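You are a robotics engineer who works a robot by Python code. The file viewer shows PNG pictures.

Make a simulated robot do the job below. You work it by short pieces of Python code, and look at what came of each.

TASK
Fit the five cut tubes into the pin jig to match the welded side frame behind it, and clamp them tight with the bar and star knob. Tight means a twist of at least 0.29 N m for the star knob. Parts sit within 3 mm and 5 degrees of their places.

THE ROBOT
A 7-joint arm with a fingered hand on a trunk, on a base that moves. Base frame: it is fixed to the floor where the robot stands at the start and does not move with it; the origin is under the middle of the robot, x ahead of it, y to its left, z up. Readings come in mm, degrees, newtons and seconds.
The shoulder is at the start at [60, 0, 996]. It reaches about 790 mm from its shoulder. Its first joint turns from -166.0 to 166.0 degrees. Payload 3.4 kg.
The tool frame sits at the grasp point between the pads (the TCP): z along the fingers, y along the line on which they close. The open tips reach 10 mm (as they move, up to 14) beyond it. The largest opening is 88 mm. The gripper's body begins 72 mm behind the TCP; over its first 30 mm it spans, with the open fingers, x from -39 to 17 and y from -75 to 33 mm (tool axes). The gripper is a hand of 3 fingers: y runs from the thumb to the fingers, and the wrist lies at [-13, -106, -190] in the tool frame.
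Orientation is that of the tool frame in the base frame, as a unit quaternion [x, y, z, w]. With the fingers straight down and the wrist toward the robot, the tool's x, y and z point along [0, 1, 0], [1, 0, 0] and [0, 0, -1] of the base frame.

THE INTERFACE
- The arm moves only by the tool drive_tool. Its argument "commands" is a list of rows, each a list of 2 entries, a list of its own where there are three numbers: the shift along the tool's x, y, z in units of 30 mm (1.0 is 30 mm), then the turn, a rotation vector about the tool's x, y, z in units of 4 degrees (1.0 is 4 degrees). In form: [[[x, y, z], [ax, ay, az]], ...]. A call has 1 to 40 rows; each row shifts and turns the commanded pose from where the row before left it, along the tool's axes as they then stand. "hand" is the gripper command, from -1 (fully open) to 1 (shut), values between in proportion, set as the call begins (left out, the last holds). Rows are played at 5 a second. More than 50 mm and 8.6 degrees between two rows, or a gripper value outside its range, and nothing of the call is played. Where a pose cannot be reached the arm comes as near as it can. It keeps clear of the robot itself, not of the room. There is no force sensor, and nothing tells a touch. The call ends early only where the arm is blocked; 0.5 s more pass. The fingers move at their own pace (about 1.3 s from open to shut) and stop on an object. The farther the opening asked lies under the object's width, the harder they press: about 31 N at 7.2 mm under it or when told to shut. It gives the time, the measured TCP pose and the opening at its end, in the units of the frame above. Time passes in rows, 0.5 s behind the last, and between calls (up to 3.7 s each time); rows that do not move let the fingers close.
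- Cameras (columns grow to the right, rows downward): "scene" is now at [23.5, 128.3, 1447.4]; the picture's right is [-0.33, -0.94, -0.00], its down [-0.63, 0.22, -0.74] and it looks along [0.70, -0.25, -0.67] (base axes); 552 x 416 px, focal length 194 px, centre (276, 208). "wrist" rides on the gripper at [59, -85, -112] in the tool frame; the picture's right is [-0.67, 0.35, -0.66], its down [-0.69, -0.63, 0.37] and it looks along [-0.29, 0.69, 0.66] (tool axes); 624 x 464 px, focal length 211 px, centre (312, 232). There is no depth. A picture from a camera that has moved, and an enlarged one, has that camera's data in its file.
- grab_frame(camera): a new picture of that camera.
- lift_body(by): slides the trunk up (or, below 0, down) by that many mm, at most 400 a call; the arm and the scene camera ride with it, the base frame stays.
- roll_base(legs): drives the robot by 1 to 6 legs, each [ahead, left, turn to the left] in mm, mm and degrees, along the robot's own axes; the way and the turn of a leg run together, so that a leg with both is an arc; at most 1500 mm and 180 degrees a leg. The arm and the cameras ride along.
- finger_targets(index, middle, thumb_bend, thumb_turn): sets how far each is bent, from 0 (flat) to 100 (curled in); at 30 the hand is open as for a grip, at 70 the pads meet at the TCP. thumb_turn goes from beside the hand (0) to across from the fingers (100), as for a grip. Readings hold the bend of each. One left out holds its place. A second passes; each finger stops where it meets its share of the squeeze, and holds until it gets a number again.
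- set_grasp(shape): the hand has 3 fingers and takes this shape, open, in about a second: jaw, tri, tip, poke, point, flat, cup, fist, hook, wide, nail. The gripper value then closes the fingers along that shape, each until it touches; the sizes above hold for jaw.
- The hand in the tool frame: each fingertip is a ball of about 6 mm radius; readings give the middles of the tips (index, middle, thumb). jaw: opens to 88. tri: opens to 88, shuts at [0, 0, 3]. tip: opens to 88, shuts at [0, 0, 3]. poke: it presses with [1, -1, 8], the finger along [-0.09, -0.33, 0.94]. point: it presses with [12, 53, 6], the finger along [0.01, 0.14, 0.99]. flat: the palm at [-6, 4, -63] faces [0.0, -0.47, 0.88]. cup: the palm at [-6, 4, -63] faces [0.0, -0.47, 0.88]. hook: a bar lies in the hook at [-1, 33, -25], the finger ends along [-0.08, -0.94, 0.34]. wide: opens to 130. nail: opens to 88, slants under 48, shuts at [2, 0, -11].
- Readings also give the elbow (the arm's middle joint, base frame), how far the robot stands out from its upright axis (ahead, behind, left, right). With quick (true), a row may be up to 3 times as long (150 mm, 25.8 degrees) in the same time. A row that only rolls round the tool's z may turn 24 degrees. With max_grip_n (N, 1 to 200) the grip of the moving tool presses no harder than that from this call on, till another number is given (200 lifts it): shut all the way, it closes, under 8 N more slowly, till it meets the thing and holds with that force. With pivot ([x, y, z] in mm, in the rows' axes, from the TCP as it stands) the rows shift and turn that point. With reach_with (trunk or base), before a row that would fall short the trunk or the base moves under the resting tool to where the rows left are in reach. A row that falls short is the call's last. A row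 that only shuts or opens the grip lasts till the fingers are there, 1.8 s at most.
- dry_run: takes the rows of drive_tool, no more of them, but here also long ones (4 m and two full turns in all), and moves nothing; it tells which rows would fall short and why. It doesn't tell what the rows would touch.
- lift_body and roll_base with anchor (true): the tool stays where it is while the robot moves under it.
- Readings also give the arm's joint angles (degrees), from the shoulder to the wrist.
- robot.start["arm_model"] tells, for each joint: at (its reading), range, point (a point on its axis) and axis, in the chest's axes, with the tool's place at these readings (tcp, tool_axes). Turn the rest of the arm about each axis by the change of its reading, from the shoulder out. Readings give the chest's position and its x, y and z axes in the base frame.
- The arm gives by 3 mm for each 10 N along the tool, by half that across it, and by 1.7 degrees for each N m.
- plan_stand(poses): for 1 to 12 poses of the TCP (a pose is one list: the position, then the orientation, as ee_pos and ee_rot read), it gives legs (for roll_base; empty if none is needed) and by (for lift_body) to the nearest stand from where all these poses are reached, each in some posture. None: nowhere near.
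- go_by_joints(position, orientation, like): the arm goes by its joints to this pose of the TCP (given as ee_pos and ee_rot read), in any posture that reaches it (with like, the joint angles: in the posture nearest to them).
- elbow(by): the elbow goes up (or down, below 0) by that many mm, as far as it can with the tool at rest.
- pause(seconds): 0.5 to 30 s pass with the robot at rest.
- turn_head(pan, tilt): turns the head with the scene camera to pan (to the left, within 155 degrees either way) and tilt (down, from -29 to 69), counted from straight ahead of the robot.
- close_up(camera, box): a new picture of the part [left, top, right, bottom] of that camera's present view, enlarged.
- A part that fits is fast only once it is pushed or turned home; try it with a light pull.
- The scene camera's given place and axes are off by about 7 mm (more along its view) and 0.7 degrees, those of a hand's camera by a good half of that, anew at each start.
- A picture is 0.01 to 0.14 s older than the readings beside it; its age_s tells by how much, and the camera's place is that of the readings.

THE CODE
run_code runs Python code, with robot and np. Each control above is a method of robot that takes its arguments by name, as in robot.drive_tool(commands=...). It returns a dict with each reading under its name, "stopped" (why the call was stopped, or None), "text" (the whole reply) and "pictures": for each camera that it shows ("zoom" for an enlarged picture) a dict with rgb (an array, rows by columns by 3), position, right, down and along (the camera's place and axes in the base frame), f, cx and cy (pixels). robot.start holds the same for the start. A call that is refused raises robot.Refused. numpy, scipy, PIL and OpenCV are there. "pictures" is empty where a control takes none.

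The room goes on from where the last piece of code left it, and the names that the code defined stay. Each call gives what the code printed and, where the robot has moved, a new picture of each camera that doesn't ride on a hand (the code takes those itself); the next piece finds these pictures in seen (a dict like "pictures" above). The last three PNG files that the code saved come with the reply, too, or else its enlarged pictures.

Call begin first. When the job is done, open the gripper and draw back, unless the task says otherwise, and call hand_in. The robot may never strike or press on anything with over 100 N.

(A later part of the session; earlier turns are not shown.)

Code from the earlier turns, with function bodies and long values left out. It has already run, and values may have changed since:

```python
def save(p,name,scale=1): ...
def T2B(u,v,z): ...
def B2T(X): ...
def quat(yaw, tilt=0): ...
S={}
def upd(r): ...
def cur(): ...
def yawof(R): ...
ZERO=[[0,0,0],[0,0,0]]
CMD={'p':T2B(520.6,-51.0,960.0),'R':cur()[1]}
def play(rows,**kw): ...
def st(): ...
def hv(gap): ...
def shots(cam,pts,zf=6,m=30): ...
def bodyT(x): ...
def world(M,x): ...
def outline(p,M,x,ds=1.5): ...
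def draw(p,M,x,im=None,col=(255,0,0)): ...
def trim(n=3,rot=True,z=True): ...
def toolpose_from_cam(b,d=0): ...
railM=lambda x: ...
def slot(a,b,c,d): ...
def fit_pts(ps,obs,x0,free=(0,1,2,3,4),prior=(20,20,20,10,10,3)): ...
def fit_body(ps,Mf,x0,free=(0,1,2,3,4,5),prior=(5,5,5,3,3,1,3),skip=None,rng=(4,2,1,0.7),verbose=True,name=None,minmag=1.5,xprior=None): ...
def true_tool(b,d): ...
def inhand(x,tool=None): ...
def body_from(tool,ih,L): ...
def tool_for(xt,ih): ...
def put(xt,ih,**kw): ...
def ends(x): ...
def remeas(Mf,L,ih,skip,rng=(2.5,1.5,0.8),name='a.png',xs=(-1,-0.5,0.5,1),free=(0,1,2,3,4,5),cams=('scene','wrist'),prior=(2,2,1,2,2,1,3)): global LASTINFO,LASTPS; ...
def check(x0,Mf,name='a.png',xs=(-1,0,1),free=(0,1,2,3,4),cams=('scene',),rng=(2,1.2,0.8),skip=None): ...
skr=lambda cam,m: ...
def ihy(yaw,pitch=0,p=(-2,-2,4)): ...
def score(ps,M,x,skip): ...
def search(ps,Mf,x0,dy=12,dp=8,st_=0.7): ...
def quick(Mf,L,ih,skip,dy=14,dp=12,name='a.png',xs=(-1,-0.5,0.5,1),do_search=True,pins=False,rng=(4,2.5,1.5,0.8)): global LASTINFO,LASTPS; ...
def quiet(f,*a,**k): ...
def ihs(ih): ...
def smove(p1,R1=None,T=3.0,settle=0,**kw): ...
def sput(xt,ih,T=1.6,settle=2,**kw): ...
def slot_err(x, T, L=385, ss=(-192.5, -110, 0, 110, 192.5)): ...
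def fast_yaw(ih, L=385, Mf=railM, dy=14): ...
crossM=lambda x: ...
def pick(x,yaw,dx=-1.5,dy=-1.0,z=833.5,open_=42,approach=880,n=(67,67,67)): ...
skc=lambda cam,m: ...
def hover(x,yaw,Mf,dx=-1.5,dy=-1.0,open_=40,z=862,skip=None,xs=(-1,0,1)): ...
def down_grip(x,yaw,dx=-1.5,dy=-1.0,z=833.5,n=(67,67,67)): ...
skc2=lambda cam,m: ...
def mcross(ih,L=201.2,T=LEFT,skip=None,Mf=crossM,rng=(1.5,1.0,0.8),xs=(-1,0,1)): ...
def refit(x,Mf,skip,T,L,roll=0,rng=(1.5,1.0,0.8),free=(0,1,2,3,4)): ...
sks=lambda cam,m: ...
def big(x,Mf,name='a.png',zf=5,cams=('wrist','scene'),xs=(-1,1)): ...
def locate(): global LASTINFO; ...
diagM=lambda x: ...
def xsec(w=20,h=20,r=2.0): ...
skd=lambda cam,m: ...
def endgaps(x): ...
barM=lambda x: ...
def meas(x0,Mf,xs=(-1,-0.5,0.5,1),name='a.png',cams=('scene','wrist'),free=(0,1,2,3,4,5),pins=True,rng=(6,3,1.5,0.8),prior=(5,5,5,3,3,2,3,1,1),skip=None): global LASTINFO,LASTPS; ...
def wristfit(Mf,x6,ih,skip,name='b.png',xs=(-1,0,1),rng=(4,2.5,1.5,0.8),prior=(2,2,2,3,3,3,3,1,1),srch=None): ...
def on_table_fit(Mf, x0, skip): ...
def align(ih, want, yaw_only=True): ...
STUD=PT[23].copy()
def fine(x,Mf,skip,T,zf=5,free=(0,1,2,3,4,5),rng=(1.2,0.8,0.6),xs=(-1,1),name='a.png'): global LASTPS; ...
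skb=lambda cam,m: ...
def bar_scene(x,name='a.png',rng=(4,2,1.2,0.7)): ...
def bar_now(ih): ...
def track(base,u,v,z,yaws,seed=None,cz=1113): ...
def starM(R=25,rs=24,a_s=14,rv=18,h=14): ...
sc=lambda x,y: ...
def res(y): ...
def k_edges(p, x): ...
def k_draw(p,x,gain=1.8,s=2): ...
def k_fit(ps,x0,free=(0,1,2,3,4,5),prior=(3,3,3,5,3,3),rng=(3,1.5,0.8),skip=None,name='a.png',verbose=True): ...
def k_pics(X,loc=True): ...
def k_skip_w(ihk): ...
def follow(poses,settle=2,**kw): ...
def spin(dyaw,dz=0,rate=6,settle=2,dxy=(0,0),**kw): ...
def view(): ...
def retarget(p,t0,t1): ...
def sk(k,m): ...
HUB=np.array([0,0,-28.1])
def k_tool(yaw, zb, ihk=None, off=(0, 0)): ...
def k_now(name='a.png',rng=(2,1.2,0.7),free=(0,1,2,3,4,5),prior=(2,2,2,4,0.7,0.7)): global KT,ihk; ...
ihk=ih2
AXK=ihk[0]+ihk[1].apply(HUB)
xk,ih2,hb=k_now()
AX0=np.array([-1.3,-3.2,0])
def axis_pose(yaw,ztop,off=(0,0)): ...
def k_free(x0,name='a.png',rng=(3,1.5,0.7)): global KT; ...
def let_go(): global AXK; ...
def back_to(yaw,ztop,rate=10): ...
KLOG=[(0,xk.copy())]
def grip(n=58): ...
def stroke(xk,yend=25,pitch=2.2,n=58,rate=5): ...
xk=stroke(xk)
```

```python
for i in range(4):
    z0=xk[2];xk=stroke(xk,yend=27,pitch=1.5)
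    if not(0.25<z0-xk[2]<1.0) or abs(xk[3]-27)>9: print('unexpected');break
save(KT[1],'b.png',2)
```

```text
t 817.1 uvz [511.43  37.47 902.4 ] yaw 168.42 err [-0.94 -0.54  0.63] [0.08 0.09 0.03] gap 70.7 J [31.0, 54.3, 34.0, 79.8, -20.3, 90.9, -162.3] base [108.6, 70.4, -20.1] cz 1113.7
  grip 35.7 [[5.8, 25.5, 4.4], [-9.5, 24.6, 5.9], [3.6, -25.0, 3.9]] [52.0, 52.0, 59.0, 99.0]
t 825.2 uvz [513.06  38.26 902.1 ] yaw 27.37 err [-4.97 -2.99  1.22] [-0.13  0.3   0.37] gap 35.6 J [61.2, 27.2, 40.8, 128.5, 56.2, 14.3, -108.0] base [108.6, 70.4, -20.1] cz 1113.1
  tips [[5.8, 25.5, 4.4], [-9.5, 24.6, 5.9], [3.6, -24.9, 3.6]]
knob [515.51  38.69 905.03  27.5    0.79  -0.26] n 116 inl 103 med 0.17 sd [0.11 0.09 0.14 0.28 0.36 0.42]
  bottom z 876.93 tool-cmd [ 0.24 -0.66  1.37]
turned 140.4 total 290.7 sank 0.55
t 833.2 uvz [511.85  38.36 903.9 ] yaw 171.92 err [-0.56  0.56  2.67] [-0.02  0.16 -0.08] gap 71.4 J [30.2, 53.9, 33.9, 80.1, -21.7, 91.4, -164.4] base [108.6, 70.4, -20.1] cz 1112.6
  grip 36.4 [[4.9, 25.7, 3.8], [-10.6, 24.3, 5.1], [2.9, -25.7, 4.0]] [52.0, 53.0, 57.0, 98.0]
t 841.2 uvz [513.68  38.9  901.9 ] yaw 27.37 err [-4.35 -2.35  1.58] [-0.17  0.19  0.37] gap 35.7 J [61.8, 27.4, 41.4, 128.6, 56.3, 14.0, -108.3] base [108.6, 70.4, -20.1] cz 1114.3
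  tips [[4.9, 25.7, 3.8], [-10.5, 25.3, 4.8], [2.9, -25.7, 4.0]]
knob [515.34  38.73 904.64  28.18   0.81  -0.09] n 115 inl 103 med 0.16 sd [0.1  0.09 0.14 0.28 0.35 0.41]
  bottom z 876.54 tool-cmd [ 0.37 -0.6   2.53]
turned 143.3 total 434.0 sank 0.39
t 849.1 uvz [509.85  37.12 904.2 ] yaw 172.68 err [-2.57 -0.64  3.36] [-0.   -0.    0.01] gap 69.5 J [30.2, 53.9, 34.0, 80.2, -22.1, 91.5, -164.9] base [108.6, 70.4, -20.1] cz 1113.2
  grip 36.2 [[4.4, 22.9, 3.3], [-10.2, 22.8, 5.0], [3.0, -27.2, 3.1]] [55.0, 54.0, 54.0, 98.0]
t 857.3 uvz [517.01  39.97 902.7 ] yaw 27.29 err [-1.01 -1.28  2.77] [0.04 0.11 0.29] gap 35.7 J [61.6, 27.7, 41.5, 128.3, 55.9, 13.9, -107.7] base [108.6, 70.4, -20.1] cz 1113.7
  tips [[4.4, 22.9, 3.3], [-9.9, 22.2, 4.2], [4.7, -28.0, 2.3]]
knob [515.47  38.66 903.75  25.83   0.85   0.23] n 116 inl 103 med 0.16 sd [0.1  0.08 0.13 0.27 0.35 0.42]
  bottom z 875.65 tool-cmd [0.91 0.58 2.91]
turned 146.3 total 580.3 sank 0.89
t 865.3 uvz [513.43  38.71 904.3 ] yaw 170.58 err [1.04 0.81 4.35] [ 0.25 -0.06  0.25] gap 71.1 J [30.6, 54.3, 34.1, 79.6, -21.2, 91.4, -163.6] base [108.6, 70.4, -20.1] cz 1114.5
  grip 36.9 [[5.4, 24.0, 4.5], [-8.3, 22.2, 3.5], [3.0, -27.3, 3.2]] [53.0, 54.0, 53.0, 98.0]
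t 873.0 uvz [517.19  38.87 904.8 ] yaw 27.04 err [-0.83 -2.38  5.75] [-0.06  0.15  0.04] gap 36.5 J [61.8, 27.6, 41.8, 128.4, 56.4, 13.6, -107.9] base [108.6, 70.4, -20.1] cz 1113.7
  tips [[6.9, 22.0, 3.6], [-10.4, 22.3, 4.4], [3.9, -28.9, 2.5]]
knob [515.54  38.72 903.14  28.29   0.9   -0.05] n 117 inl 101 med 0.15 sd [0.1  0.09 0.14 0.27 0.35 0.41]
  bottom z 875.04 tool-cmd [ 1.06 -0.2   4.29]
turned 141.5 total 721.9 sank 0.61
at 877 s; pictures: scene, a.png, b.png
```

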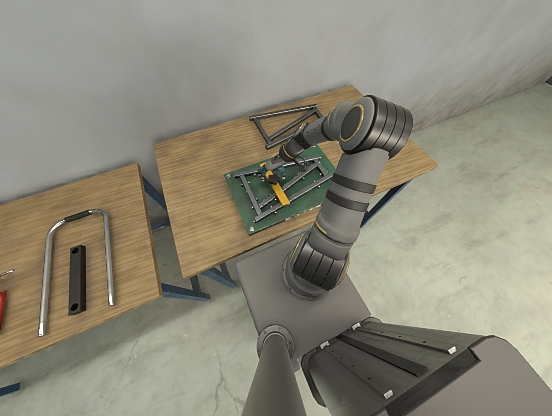

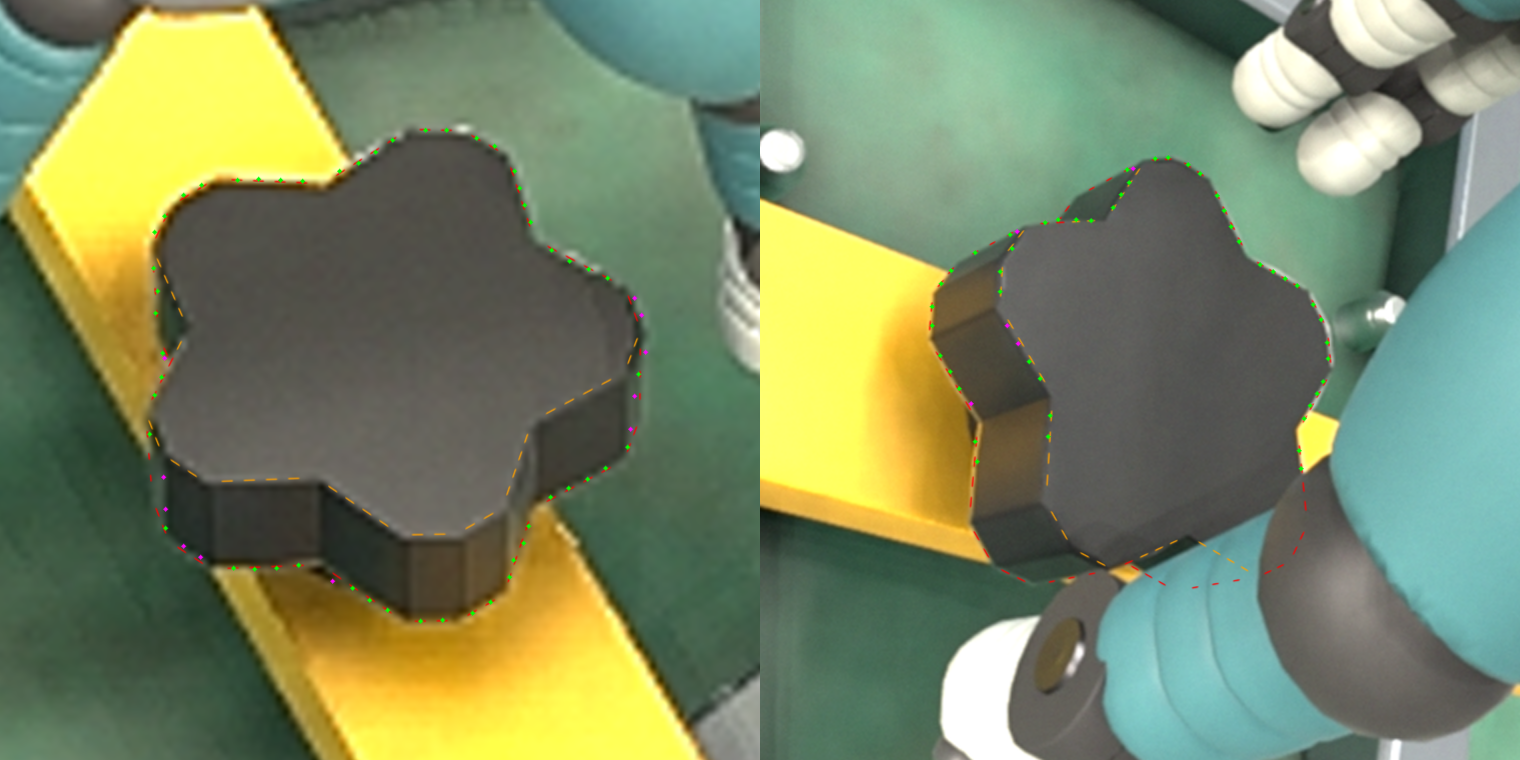

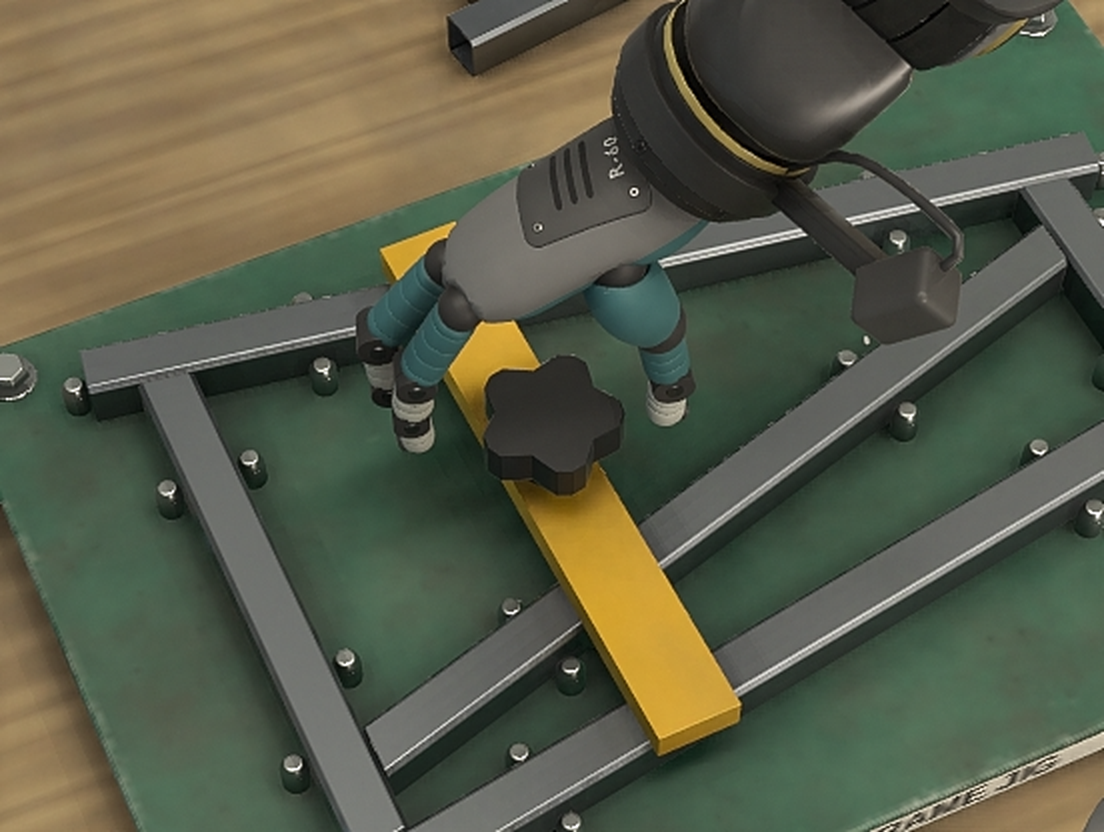

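```python
AX0=np.array([-1.0,-2.5,0]);AXK=AX0.copy()
def retrim():
    CMD['p']=KT[0][0].copy()
for i in range(3):
    retrim();z0=xk[2];xk=stroke(xk,yend=27,pitch=1.5,n=59)
    if not(0.25<z0-xk[2]<1.0) or abs(xk[3]-27)>9: print('unexpected');break
save(KT[1],'b.png',2)
```

```text
t 880.9 uvz [511.84  37.51 900.5 ] yaw 172.59 err [-1.32 -0.45  1.16] [ 0.27 -0.22 -0.21] gap 69.7 J [30.2, 54.5, 34.0, 80.0, -22.2, 91.0, -164.9] base [108.6, 70.4, -20.1] cz 1113.6
  grip 35.7 [[6.0, 23.0, 4.2], [-9.5, 22.4, 5.4], [3.2, -26.6, 3.1]] [53.0, 54.0, 59.0, 98.0]
t 889.1 uvz [514.74  39.81 900.1 ] yaw 27.20 err [-2.8  -0.86  1.67] [-0.21  0.08  0.2 ] gap 35.2 J [63.4, 28.5, 43.3, 128.9, 56.2, 12.6, -108.9] base [108.6, 70.4, -20.1] cz 1113.2
  tips [[5.2, 23.6, 5.0], [-10.3, 23.5, 5.5], [1.4, -26.4, 4.4]]
knob [515.5   38.68 902.56  28.31   1.02  -0.07] n 114 inl 101 med 0.17 sd [0.11 0.09 0.14 0.28 0.35 0.43]
  bottom z 874.46 tool-cmd [-0.48  0.55  0.32]
turned 144.0 total 865.9 sank 0.58
t 897.0 uvz [511.9   37.63 899.8 ] yaw 172.84 err [-1.26 -0.33  1.04] [0.23 0.11 0.03] gap 71.4 J [30.3, 54.6, 34.3, 79.9, -22.5, 91.3, -164.9] base [108.6, 70.4, -20.1] cz 1112.8
  grip 36.6 [[5.1, 23.4, 3.6], [-8.8, 22.9, 4.7], [2.8, -27.8, 3.7]] [53.0, 54.0, 54.0, 98.0]
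t 904.8 uvz [515.15  39.85 899.8 ] yaw 27.04 err [-2.39 -0.82  1.95] [-0.04 -0.11  0.04] gap 35.6 J [63.8, 28.8, 43.5, 128.8, 56.2, 12.6, -109.0] base [108.6, 70.4, -20.1] cz 1112.7
  tips [[5.1, 23.4, 3.6], [-10.2, 22.8, 4.9], [3.2, -27.9, 4.5]]
knob [515.59  38.67 901.9   27.88   0.7   -0.04] n 113 inl 98 med 0.14 sd [0.11 0.09 0.14 0.28 0.35 0.43]
  bottom z 873.80 tool-cmd [-1.14  0.77  0.86]
turned 144.4 total 1010.3 sank 0.66
t 912.7 uvz [512.86  37.02 899.4 ] yaw 172.27 err [-0.29 -0.96  1.3 ] [ 0.09 -0.07 -0.1 ] gap 71.9 J [30.4, 54.7, 34.3, 79.8, -22.4, 91.3, -164.5] base [108.6, 70.4, -20.1] cz 1112.8
  grip 35.9 [[5.3, 21.2, 4.0], [-9.8, 21.1, 5.2], [2.7, -29.5, 4.1]] [55.0, 55.0, 55.0, 98.0]
t 920.8 uvz [517.5  41.  900.1] yaw 27.04 err [-0.04  0.33  2.91] [0.08 0.21 0.04] gap 35.1 J [63.0, 29.1, 43.0, 128.4, 55.7, 12.5, -108.3] base [108.6, 70.4, -20.1] cz 1113.1
  tips [[5.3, 21.2, 4.0], [-9.8, 21.1, 5.2], [3.8, -28.9, 4.2]]
knob [515.47  38.65 901.38  26.97   0.67  -0.37] n 115 inl 94 med 0.17 sd [0.11 0.09 0.14 0.29 0.36 0.44]
  bottom z 873.28 tool-cmd [-0.36  0.68  1.36]
turned 144.9 total 1155.2 sank 0.52
at 925 s; pictures: scene, a.png, b.png
```

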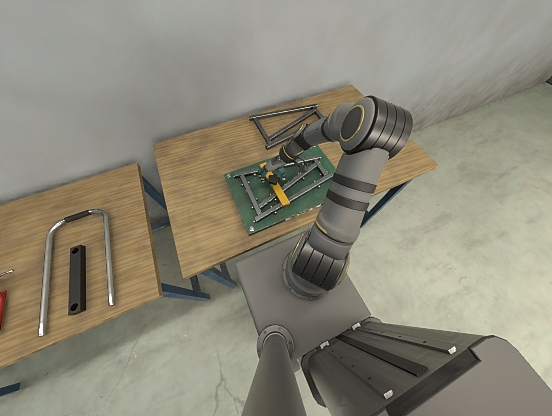

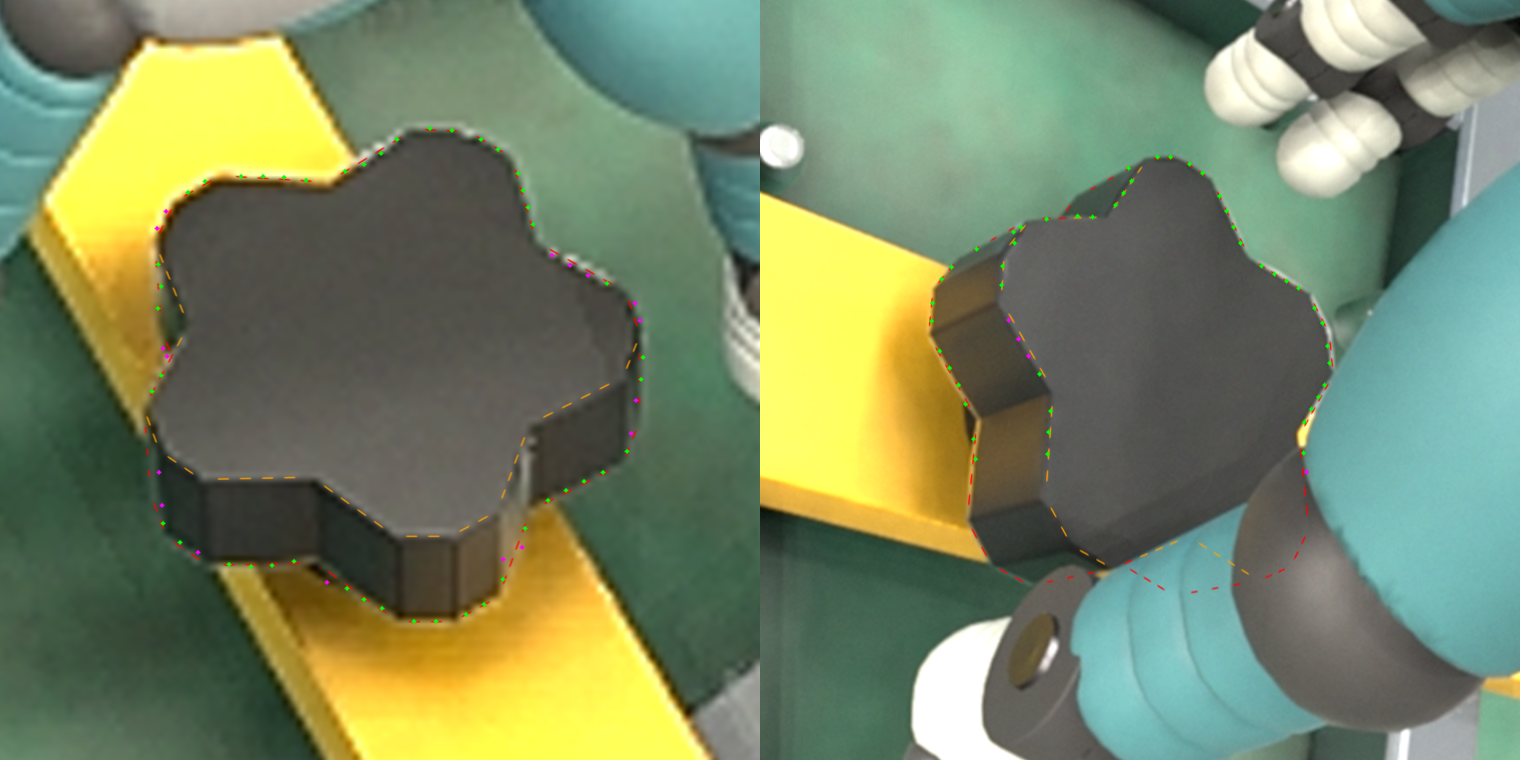

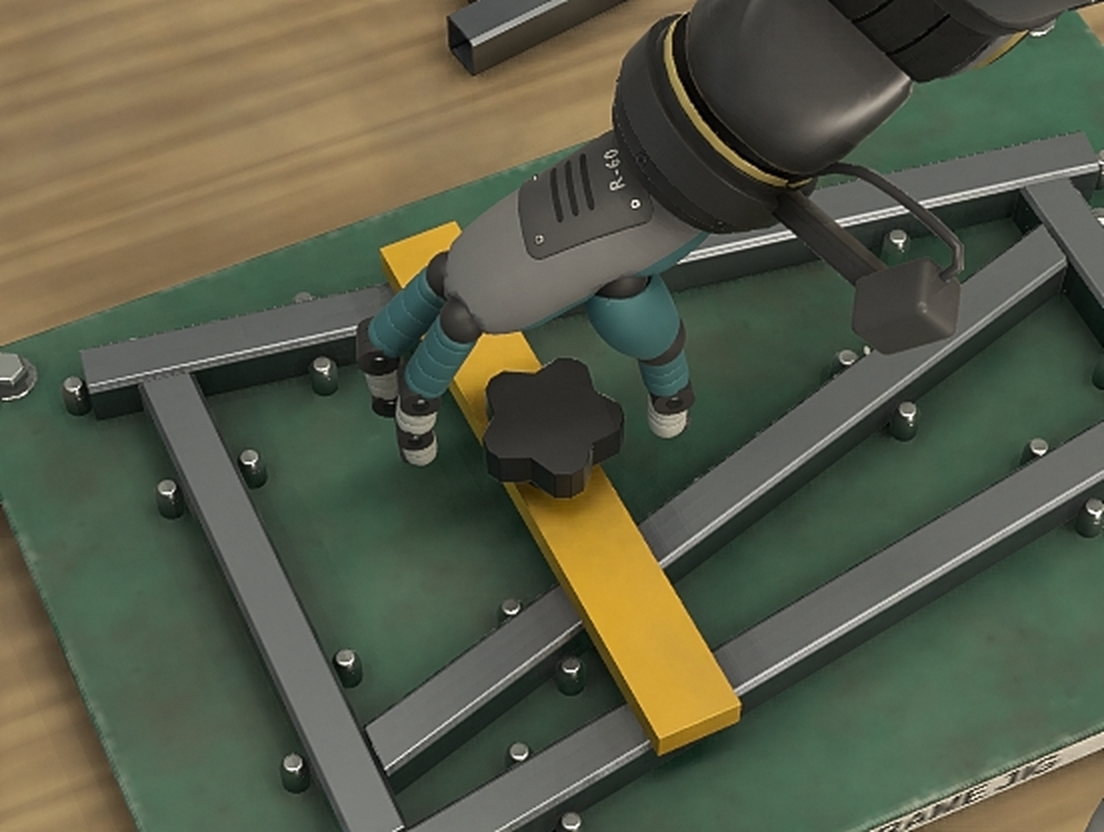

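```python
XB=np.array([516.0,38.3,866.2,180.67,0,0,223,30,12])
def bar_yaw(pS):
    global XB
    XB=fit_body([pS],barM,XB,free=(0,1,3),skip=lambda k,m:m[0]<35,rng=(4,2,1,0.7),name=None,prior=(0.5,0.5,1,5,3,3,1,1,1),verbose=False);return XB[3]
def k_held(x0,name=None):
    global KT
    tool,pS,pW=k_pics(bodyT(x0)[0]);KT=(tool,pS,pW)
    def fitat(x0,rng,name):
        c,R=bodyT(x0)
        def sk(k,m):
            t=tool[1].inv().apply(c+R.apply(m)-tool[0]);return t[1]<-17 or (t[0]<-6 and t[1]<2)
        return k_fit([pW],x0,free=(0,1,3),skip=sk,name=name,rng=rng,prior=(0.7,0.7,2,10,0.7,0.7),verbose=False)
    x=fitat(fitat(x0,(3,1.5,0.7),None),(1,0.7),name)
    yt=yawof(tool[1])%360;yc=yawof(CMD['R'])%360
    print('cmd %.1f tool-cmd %.2f (read %.2f) knob %.1f lag %.1f bar %.2f'%(yc,yt-yc,yawof(cur()[1])%360-yc,x[3],x[3]-yt,bar_yaw(pS)),'dp',B2T(tool[0]-CMD['p']),'tips',S['fingertips'],'gap',S['finger_gap'])
    return x
print(bar_yaw(KT[1]))
def careful(xk,y0,yend,step=18,n=59,maxlag=7):
    retrim();back_to(y0+0.5,xk[2]);grip(n);x=xk.copy();x[3]=y0;x[4:6]=0;x=k_held(x);l0=x[3]-yawof(KT[0][1])%360;b0=XB[3]
    while yawof(CMD['R'])%360>yend+1:
        d=-min(step,yawof(CMD['R'])%360-yend);spin(d,dz=1.5*d/360,rate=4);x[3]+=d*0.8;x[2]+=1.5*d/360;x=k_held(x,'a.png')
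        if x[3]-yawof(KT[0][1])%360-l0>maxlag or abs(XB[3]-b0)>1: print('resistance');return x,True
    return x,False
xh,hit=careful(xk,xk[3]+144,27)
```

```text
180.83373359052646
  grip 36.1 [[6.1, 23.0, 3.6], [-9.4, 22.6, 3.9], [2.2, -28.3, 3.6]] [54.0, 54.0, 55.0, 98.0]
cmd 171.5 tool-cmd 0.13 (read 0.19) knob 171.0 lag -0.6 bar 180.78 dp [ 0.18 -0.2  -0.  ] tips [[6.1, 23.0, 3.6], [-9.4, 22.6, 3.9], [2.2, -28.3, 3.6]] gap 36.1
cmd 153.5 tool-cmd 0.25 (read 0.19) knob 153.2 lag -0.6 bar 180.77 dp [ 0.07 -0.42  0.24] tips [[6.1, 23.0, 3.6], [-9.9, 22.3, 4.9], [2.2, -28.3, 3.6]] gap 36.1
cmd 135.5 tool-cmd 0.24 (read 0.16) knob 135.2 lag -0.5 bar 180.77 dp [ 0.24 -0.23 -0.04] tips [[6.1, 23.0, 3.6], [-9.9, 22.3, 4.9], [2.2, -28.3, 3.6]] gap 36.1
cmd 117.5 tool-cmd 0.35 (read 0.29) knob 116.8 lag -1.1 bar 180.76 dp [ 0.18 -0.3  -0.  ] tips [[6.1, 23.0, 3.6], [-9.9, 22.3, 4.9], [3.4, -28.2, 3.6]] gap 36.0
cmd 99.5 tool-cmd 0.17 (read 0.16) knob 99.2 lag -0.5 bar 180.75 dp [ 0.21 -0.28 -0.02] tips [[6.1, 23.0, 3.6], [-10.6, 24.0, 5.0], [3.4, -28.2, 3.6]] gap 36.0
cmd 81.5 tool-cmd 0.06 (read 0.01) knob 79.9 lag -1.6 bar 180.75 dp [ 0.22 -0.15  0.14] tips [[6.1, 23.0, 3.6], [-9.9, 21.7, 5.2], [3.4, -28.2, 3.6]] gap 36.0
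cmd 63.5 tool-cmd 0.14 (read 0.13) knob 62.1 lag -1.6 bar 180.80 dp [-0.01 -0.45  0.42] tips [[6.1, 23.0, 3.6], [-9.9, 21.7, 5.2], [5.1, -28.6, 3.8]] gap 35.7
cmd 45.5 tool-cmd 0.14 (read 0.18) knob 44.7 lag -1.0 bar 180.72 dp [ 0.01 -0.31  0.38] tips [[6.1, 23.0, 3.6], [-9.9, 21.7, 5.2], [5.1, -28.6, 3.8]] gap 35.7
cmd 27.5 tool-cmd -0.05 (read -0.11) knob 26.4 lag -1.0 bar 180.79 dp [ 0.1  -0.29  0.4 ] tips [[5.7, 21.5, 4.3], [-9.9, 21.7, 5.2], [5.1, -28.6, 3.8]] gap 35.5
at 945 s; pictures: scene, a.png
```

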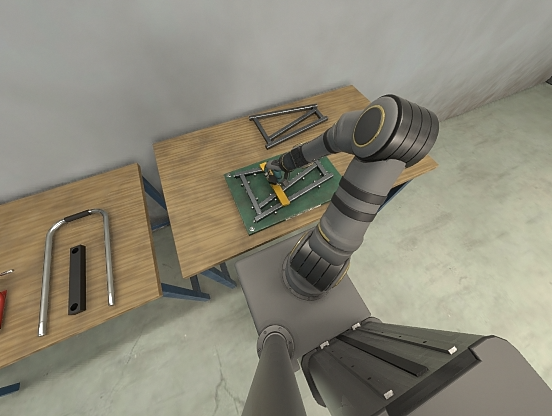

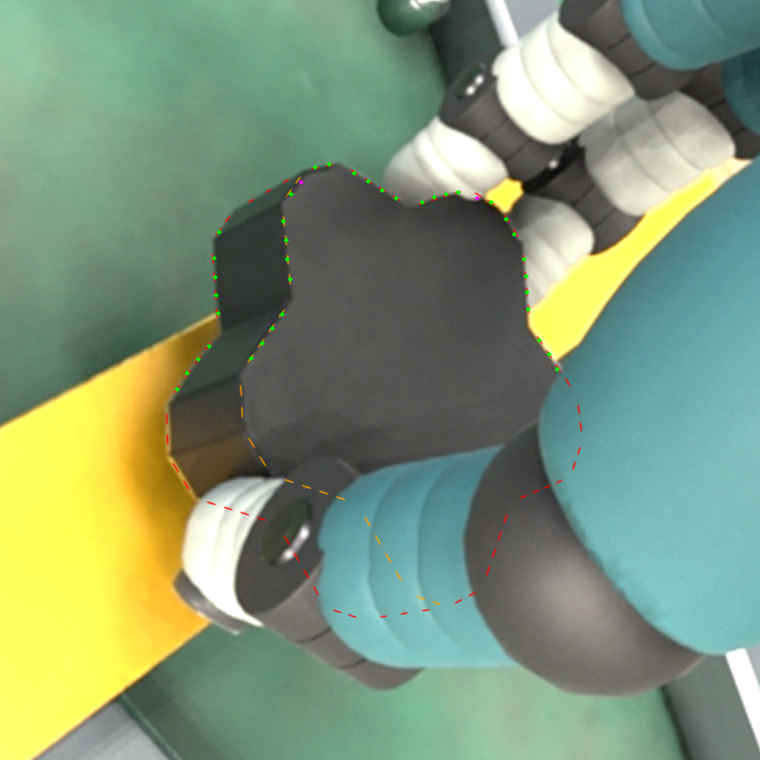

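```python
let_go();back_to(70,xh[2]);x=k_free(xh);KLOG.append((KLOG[-1][0]+xk[3]+144-x[3],x.copy()));xk=x
xh,hit=careful(xk,xk[3]+144,30,step=10,maxlag=5)
```

```text
knob [515.44  38.65 900.86  25.9    0.48  -0.08] n 116 inl 103 med 0.17 sd [0.11 0.09 0.14 0.28 0.34 0.43]
  bottom z 872.76 tool-cmd [ 0.72 -0.82  0.02]
  grip 35.6 [[6.0, 24.0, 5.4], [-11.2, 23.3, 4.9], [2.7, -26.7, 3.9]] [53.0, 54.0, 59.0, 98.0]
cmd 170.4 tool-cmd 0.17 (read 0.19) knob 170.0 lag -0.5 bar 180.80 dp [1.09 0.06 1.72] tips [[6.0, 24.0, 5.4], [-11.2, 23.3, 4.9], [2.7, -26.7, 3.9]] gap 35.6
cmd 160.4 tool-cmd 0.15 (read 0.03) knob 160.5 lag -0.0 bar 180.74 dp [ 1.8  -0.39  1.62] tips [[6.0, 24.0, 5.4], [-9.7, 24.2, 5.2], [3.3, -25.2, 4.0]] gap 35.5
cmd 150.4 tool-cmd 0.12 (read 0.07) knob 150.8 lag 0.3 bar 180.77 dp [ 1.46 -0.85  1.57] tips [[6.0, 24.0, 5.4], [-9.7, 23.4, 5.2], [3.2, -27.3, 4.2]] gap 35.5
cmd 140.4 tool-cmd 0.16 (read 0.07) knob 141.2 lag 0.6 bar 180.76 dp [ 1.41 -1.48  1.68] tips [[6.0, 24.0, 5.4], [-10.5, 24.3, 5.0], [2.7, -25.8, 3.8]] gap 35.4
cmd 130.4 tool-cmd 0.06 (read 0.08) knob 131.2 lag 0.7 bar 180.80 dp [ 1.23 -1.63  1.78] tips [[6.0, 24.0, 5.4], [-10.5, 24.3, 5.0], [2.7, -25.8, 3.8]] gap 35.4
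cmd 120.4 tool-cmd 0.04 (read 0.13) knob 121.2 lag 0.8 bar 180.78 dp [ 0.97 -1.7   1.57] tips [[6.0, 24.0, 5.4], [-10.5, 24.3, 5.0], [2.7, -25.8, 3.8]] gap 35.4
cmd 110.4 tool-cmd -0.08 (read 0.02) knob 111.6 lag 1.3 bar 180.79 dp [ 0.2  -1.8   1.42] tips [[6.0, 24.0, 5.4], [-10.5, 24.3, 5.0], [2.7, -25.8, 3.8]] gap 35.4
cmd 100.4 tool-cmd 0.06 (read 0.04) knob 101.8 lag 1.3 bar 180.77 dp [ 0.16 -1.84  1.45] tips [[6.0, 24.0, 5.4], [-10.5, 24.3, 5.0], [2.7, -25.8, 3.8]] gap 35.4
cmd 90.4 tool-cmd 0.14 (read 0.10) knob 91.9 lag 1.3 bar 180.78 dp [-0.59 -1.96  1.59] tips [[6.0, 24.0, 5.4], [-10.5, 24.3, 5.0], [1.9, -25.4, 4.7]] gap 35.3
cmd 80.4 tool-cmd 0.00 (read 0.03) knob 81.6 lag 1.2 bar 180.74 dp [-0.93 -1.92  1.56] tips [[6.0, 24.0, 5.4], [-10.5, 24.3, 5.0], [1.9, -25.4, 4.7]] gap 35.3
cmd 70.4 tool-cmd 0.15 (read 0.10) knob 72.3 lag 1.8 bar 180.78 dp [-1.48 -1.82  1.41] tips [[6.0, 24.0, 5.4], [-10.5, 24.3, 5.0], [1.9, -25.4, 4.7]] gap 35.0
cmd 60.4 tool-cmd -0.04 (read 0.07) knob 62.3 lag 2.0 bar 180.74 dp [-1.69 -1.68  1.75] tips [[6.0, 24.0, 5.4], [-10.5, 24.3, 5.0], [1.9, -25.4, 4.7]] gap 35.0
cmd 50.4 tool-cmd 0.02 (read -0.07) knob 53.0 lag 2.6 bar 180.66 dp [-1.91 -1.45  1.51] tips [[7.3, 24.1, 5.1], [-10.5, 24.3, 5.0], [1.9, -25.4, 4.7]] gap 35.0
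cmd 40.4 tool-cmd 0.26 (read 0.29) knob 44.4 lag 3.8 bar 180.62 dp [-2.44 -1.02  1.59] tips [[7.3, 24.1, 5.1], [-9.5, 25.0, 5.9], [1.4, -25.6, 3.7]] gap 35.0
cmd 30.4 tool-cmd 0.06 (read -0.02) knob 35.0 lag 4.5 bar 180.68 dp [-2.53 -0.67  1.58] tips [[7.3, 24.1, 5.1], [-10.4, 24.0, 4.7], [1.6, -26.2, 3.3]] gap 35.0
resistance
at 976 s; pictures: scene, a.png
```

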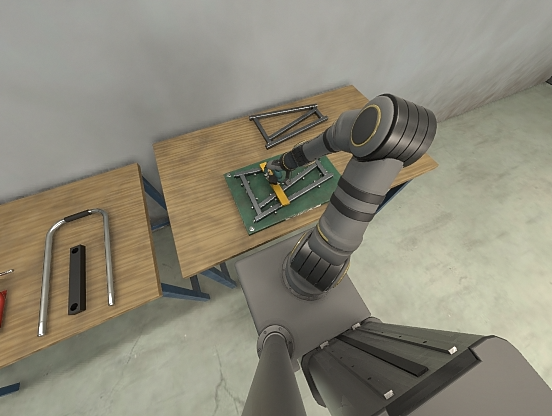

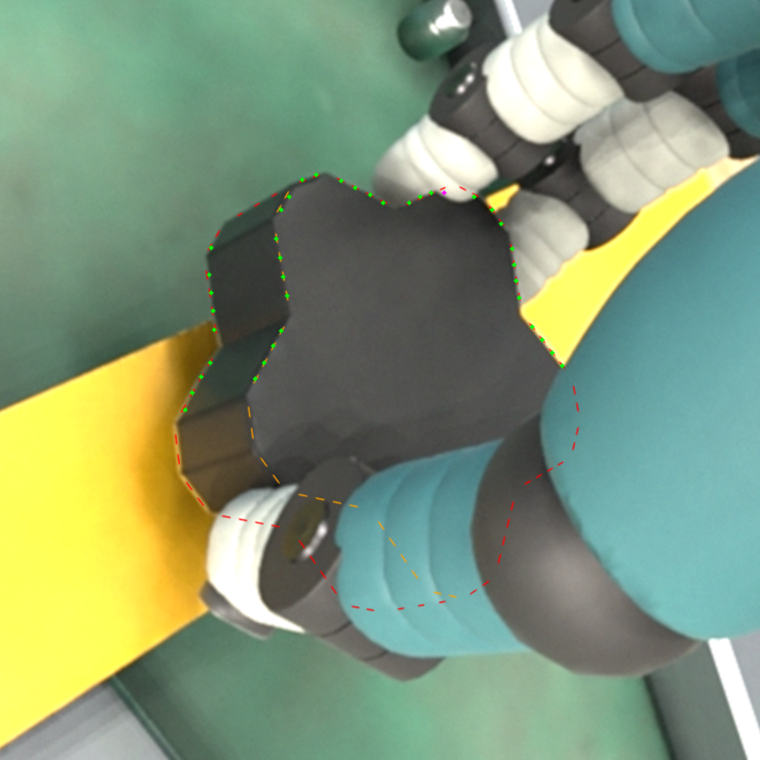

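```python
let_go();back_to(70,xh[2]);x=k_free(xh);KLOG.append((KLOG[-1][0]+xk[3]+144-x[3],x.copy()));xk=x
xh,hit=careful(xk,xk[3]+72,40,step=6,maxlag=10,n=61)
```

```text
knob [515.68  38.55 900.09  34.7    0.41   0.2 ] n 117 inl 106 med 0.15 sd [0.1  0.08 0.13 0.26 0.33 0.4 ]
  bottom z 871.99 tool-cmd [-1.17 -0.7   1.08]
  grip 35.4 [[6.5, 22.8, 4.1], [-10.6, 22.6, 4.3], [2.8, -27.8, 5.8]] [53.0, 54.0, 61.0, 98.0]
cmd 107.2 tool-cmd -0.05 (read -0.22) knob 107.0 lag -0.1 bar 180.68 dp [ 0.68 -0.92  1.4 ] tips [[6.5, 22.8, 4.1], [-10.6, 22.6, 4.3], [2.8, -27.8, 5.8]] gap 35.4
cmd 101.2 tool-cmd 0.05 (read 0.04) knob 106.3 lag 5.1 bar 180.63 dp [-0.47 -1.43  1.82] tips [[6.5, 22.8, 4.1], [-9.1, 23.1, 6.7], [0.2, -27.2, 4.2]] gap 35.4
cmd 95.2 tool-cmd 0.28 (read 0.28) knob 102.2 lag 6.8 bar 180.63 dp [-1.3  -1.15  1.68] tips [[6.5, 22.8, 4.1], [-9.1, 23.1, 6.7], [-0.9, -27.1, 5.4]] gap 35.4
cmd 89.2 tool-cmd 0.39 (read 0.49) knob 96.8 lag 7.2 bar 180.61 dp [-1.41 -1.14  1.82] tips [[7.2, 22.7, 5.4], [-9.3, 23.8, 6.2], [-0.9, -27.1, 5.4]] gap 35.4
cmd 83.2 tool-cmd 0.56 (read 0.54) knob 91.7 lag 7.9 bar 180.68 dp [-1.74 -0.9   1.87] tips [[7.2, 22.7, 5.4], [-9.3, 23.8, 6.2], [-1.6, -27.3, 4.5]] gap 35.4
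cmd 77.2 tool-cmd 0.27 (read 0.15) knob 87.0 lag 9.6 bar 180.68 dp [-2.17 -0.41  1.33] tips [[7.2, 22.3, 5.2], [-9.3, 23.8, 6.2], [-3.2, -27.1, 4.7]] gap 35.4
cmd 71.2 tool-cmd 0.49 (read 0.49) knob 82.6 lag 10.9 bar 180.59 dp [-2.51 -0.28  1.26] tips [[7.2, 22.3, 5.2], [-9.3, 23.8, 6.2], [-3.6, -26.5, 5.8]] gap 35.4
resistance
at 991 s; pictures: scene, a.png
```

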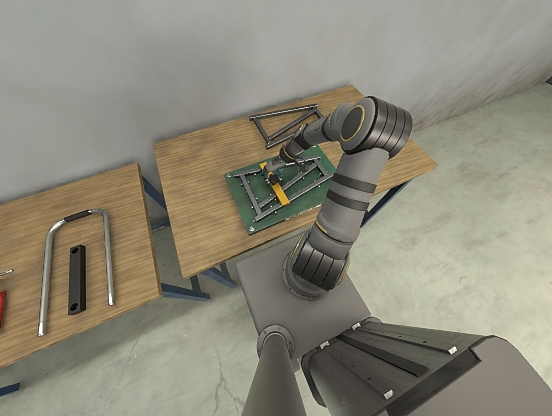

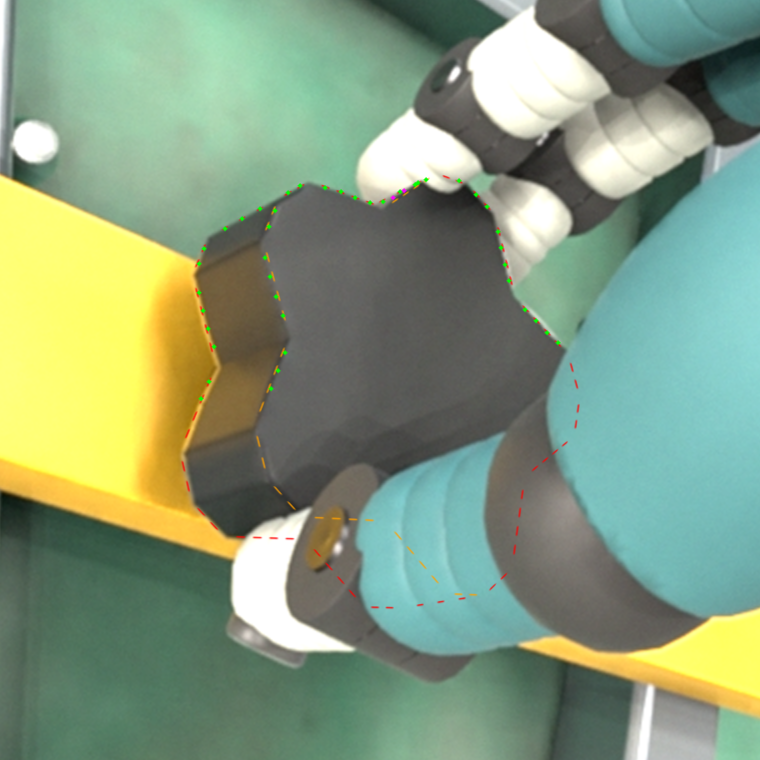

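```python
x=xh.copy()
for i in range(6):
    k0=x[3];spin(-6,dz=-0.03,rate=3);x[3]-=4;x=k_held(x,'a.png')
    if k0-x[3]<1.5 or x[3]-yawof(KT[0][1])%360>22 or yawof(KT[0][1])-yawof(CMD['R'])>1.1: print('stop');break
xh=x;save(KT[1],'b.png',2);print(S['joint angles'])
```

```text
cmd 65.2 tool-cmd 0.36 (read 0.40) knob 77.4 lag 11.9 bar 180.61 dp [-2.52  0.08  1.19] tips [[7.2, 22.3, 5.2], [-9.3, 23.8, 6.2], [-3.6, -26.5, 5.8]] gap 35.4
cmd 59.2 tool-cmd 0.94 (read 0.87) knob 73.4 lag 13.3 bar 180.60 dp [-2.94  0.36  1.51] tips [[7.2, 22.3, 5.2], [-9.3, 23.8, 6.2], [-5.0, -26.2, 4.9]] gap 35.4
cmd 53.2 tool-cmd 0.49 (read 0.51) knob 68.6 lag 14.9 bar 180.56 dp [-3.2   0.65  1.6 ] tips [[7.2, 22.3, 5.2], [-8.1, 24.9, 6.7], [-5.6, -27.4, 4.3]] gap 35.4
cmd 47.2 tool-cmd 0.61 (read 0.61) knob 64.8 lag 17.0 bar 180.65 dp [-3.54  1.16  1.66] tips [[7.2, 22.3, 5.2], [-8.1, 24.9, 6.7], [-7.4, -27.2, 4.5]] gap 35.5
cmd 41.2 tool-cmd 1.08 (read 1.15) knob 60.4 lag 18.1 bar 180.64 dp [-3.42  1.51  1.47] tips [[7.2, 22.6, 5.4], [-8.1, 24.9, 6.7], [-7.4, -27.2, 4.5]] gap 35.7
cmd 35.2 tool-cmd 1.12 (read 1.14) knob 56.2 lag 19.9 bar 180.66 dp [-3.63  2.04  1.53] tips [[7.2, 22.6, 5.4], [-8.4, 25.1, 6.4], [-7.9, -25.5, 4.5]] gap 35.4
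stop
[60.1, 29.8, 38.6, 125.5, 48.8, 20.4, -109.4]
at 999 s; pictures: scene, a.png, b.png
```

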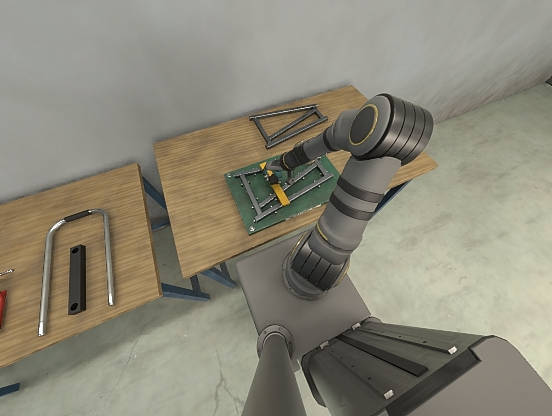

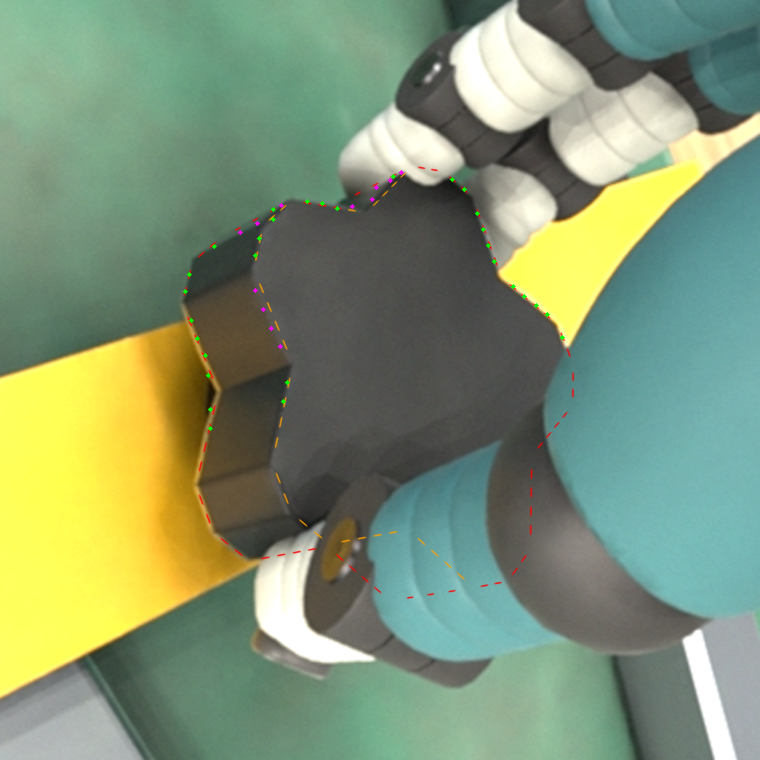

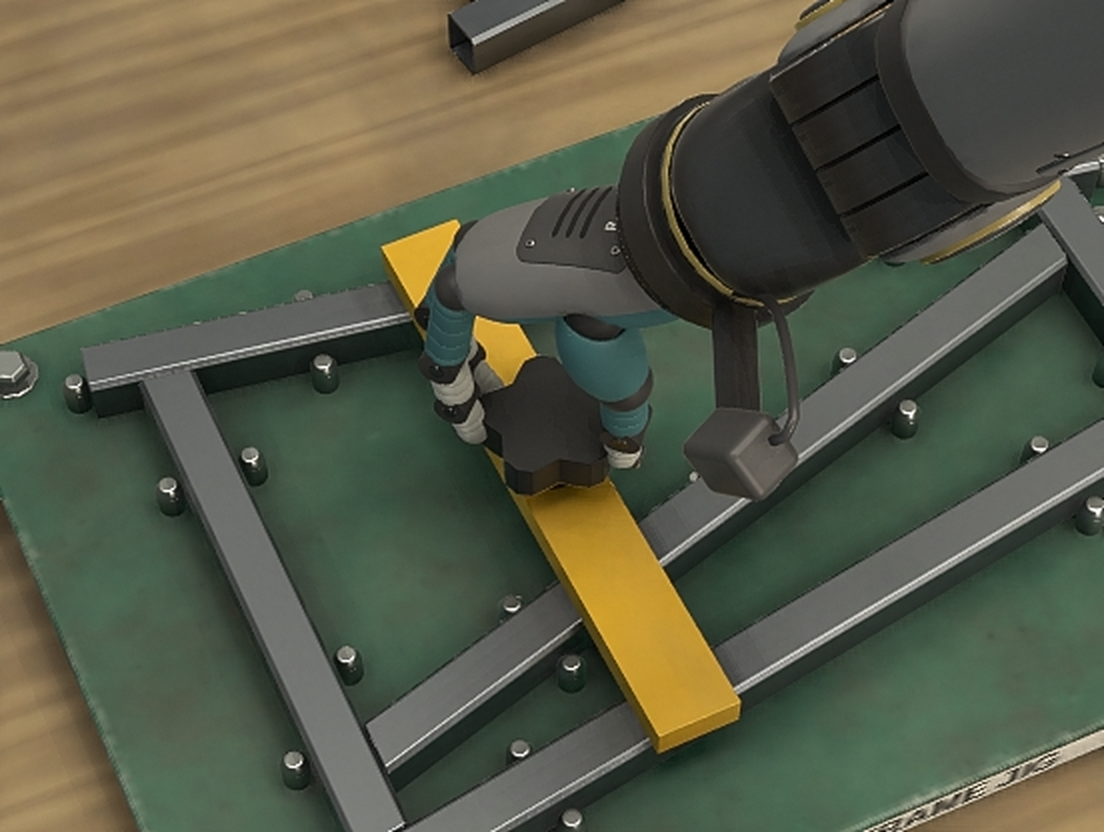

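```python
y_load=yawof(KT[0][1]);let_go();play([ZERO]*2);t=quiet(locate);print('rebound',yawof(t[1])-y_load,'tool-cmd',yawof(t[1])-yawof(CMD['R']),B2T(t[0]-CMD['p']))
back_to(70,xh[2]);x=k_free(xh);print(bar_yaw(KT[1]));xk=x
```

```text
rebound -1.2327271845167758 tool-cmd -0.11765086927393043 [-1.3  -1.5   0.41]
knob [515.51  38.59 900.28  56.69   0.68   0.22] n 122 inl 114 med 0.17 sd [0.11 0.08 0.13 0.27 0.36 0.39]
  bottom z 872.18 tool-cmd [-1.56 -0.78  0.45]
180.69514596759436
at 1004 s; pictures: scene, a.png
```

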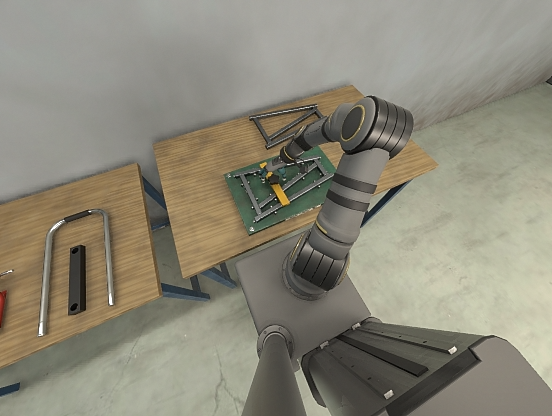

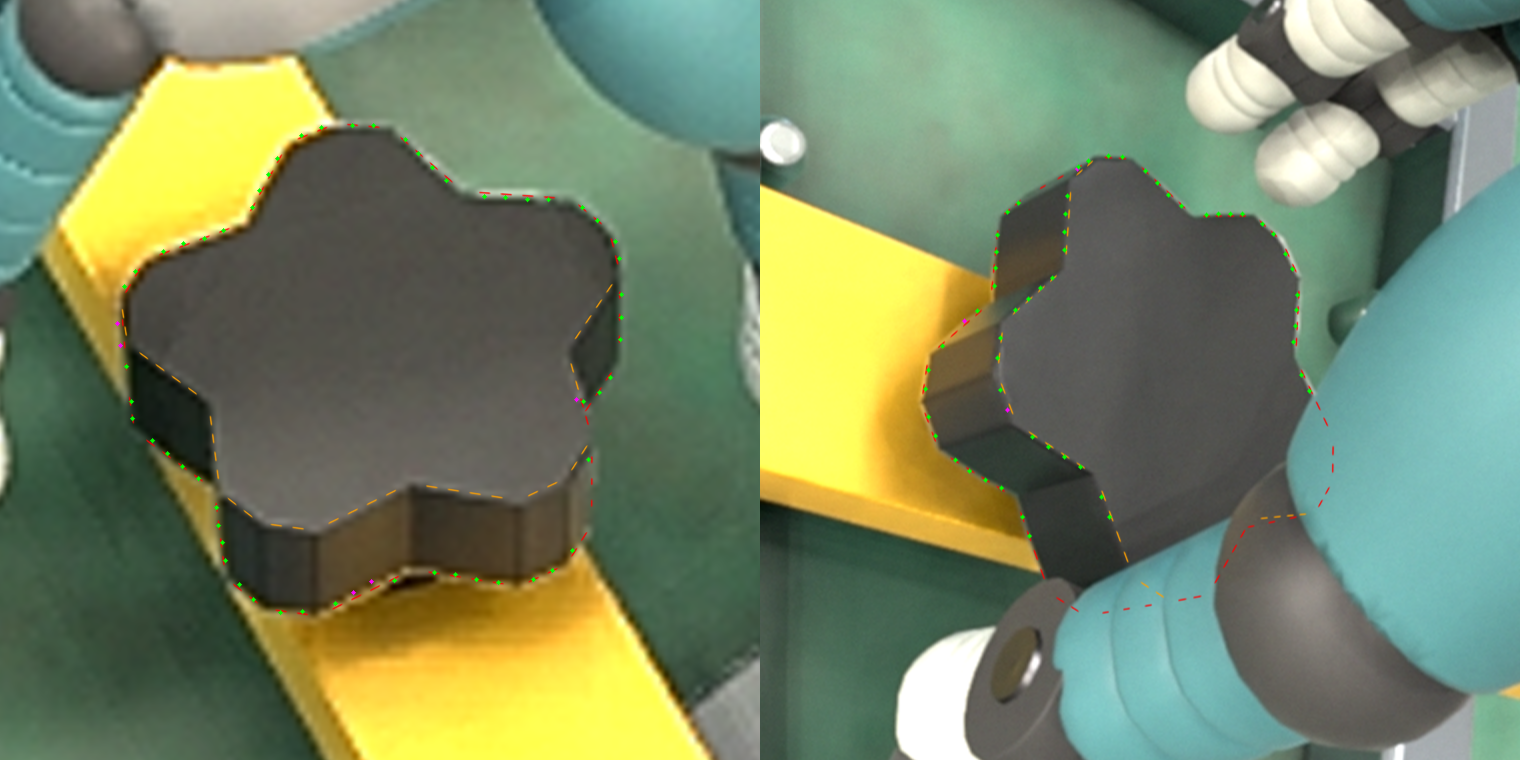

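```python
retrim();y0=xk[3]+72;back_to(y0+0.5,xk[2]);grip(61);x=xk.copy();x[3]=y0;x[4:6]=0;x=k_held(x);k0=x[3]
for i in range(8):
    spin(-4,rate=2);x=k_held(x,'a.png')
    if k0-x[3]>5 or x[3]-yawof(KT[0][1])%360>25: break
xh=x;y_load=yawof(KT[0][1]);let_go();play([ZERO]*2);t=quiet(locate);print('rebound',yawof(t[1])-y_load,'tool-cmd',yawof(t[1])-yawof(CMD['R']),B2T(t[0]-CMD['p']))
back_to(70,xh[2]);x=xh.copy();x[3]-=72;xk=k_free(x);print(bar_yaw(KT[1]))
```

```text
grip 35.6 [[5.4, 23.4, 5.3], [-10.1, 23.4, 6.0], [3.1, -27.2, 4.9]] [53.0, 53.0, 62.0, 99.0]
cmd 129.2 tool-cmd -0.13 (read -0.13) knob 128.7 lag -0.4 bar 180.67 dp [ 0.28 -1.08  1.21] tips [[5.4, 23.4, 5.3], [-10.1, 23.4, 6.0], [3.1, -27.2, 4.9]] gap 35.6
cmd 125.2 tool-cmd 0.11 (read 0.18) knob 128.6 lag 3.3 bar 180.68 dp [-0.13 -1.64  0.95] tips [[5.4, 23.4, 5.3], [-8.2, 23.4, 5.9], [1.3, -27.3, 5.2]] gap 35.6
cmd 121.2 tool-cmd 0.35 (read 0.36) knob 128.2 lag 6.6 bar 180.66 dp [-0.75 -2.01  0.96] tips [[5.4, 23.4, 5.3], [-8.7, 24.4, 5.8], [-0.4, -27.4, 4.7]] gap 35.6
cmd 117.2 tool-cmd 0.51 (read 0.33) knob 127.9 lag 10.2 bar 180.64 dp [-1.33 -2.51  1.13] tips [[6.7, 23.1, 4.6], [-8.7, 24.4, 5.8], [-3.3, -26.6, 5.0]] gap 35.5
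cmd 113.2 tool-cmd 0.64 (read 0.55) knob 127.5 lag 13.7 bar 180.61 dp [-2.4  -2.72  0.91] tips [[6.2, 22.1, 5.1], [-8.3, 24.5, 6.2], [-5.7, -27.3, 4.9]] gap 35.5
cmd 109.2 tool-cmd 0.49 (read 0.54) knob 126.8 lag 17.1 bar 180.63 dp [-3.02 -2.47  1.03] tips [[6.7, 20.2, 4.7], [-8.3, 24.5, 6.2], [-6.6, -27.3, 3.7]] gap 35.5
cmd 105.2 tool-cmd 0.81 (read 0.76) knob 124.4 lag 18.4 bar 180.59 dp [-3.41 -2.59  0.8 ] tips [[6.7, 20.2, 4.7], [-7.5, 24.8, 6.7], [-7.7, -27.7, 4.0]] gap 35.5
cmd 101.2 tool-cmd 0.69 (read 0.86) knob 121.1 lag 19.2 bar 180.67 dp [-3.73 -2.15  0.74] tips [[6.7, 20.2, 4.7], [-8.0, 23.4, 5.8], [-7.7, -27.7, 4.0]] gap 35.5
rebound -0.8980344076211821 tool-cmd -0.21039374471092742 [ 1.11 -0.94  0.23]
knob [515.55  38.58 900.21  50.8    0.6    0.33] n 120 inl 110 med 0.15 sd [0.1  0.08 0.13 0.26 0.36 0.39]
  bottom z 872.11 tool-cmd [ 0.73 -0.41 -0.37]
180.63042955745172
at 1023 s; pictures: scene, a.png
```

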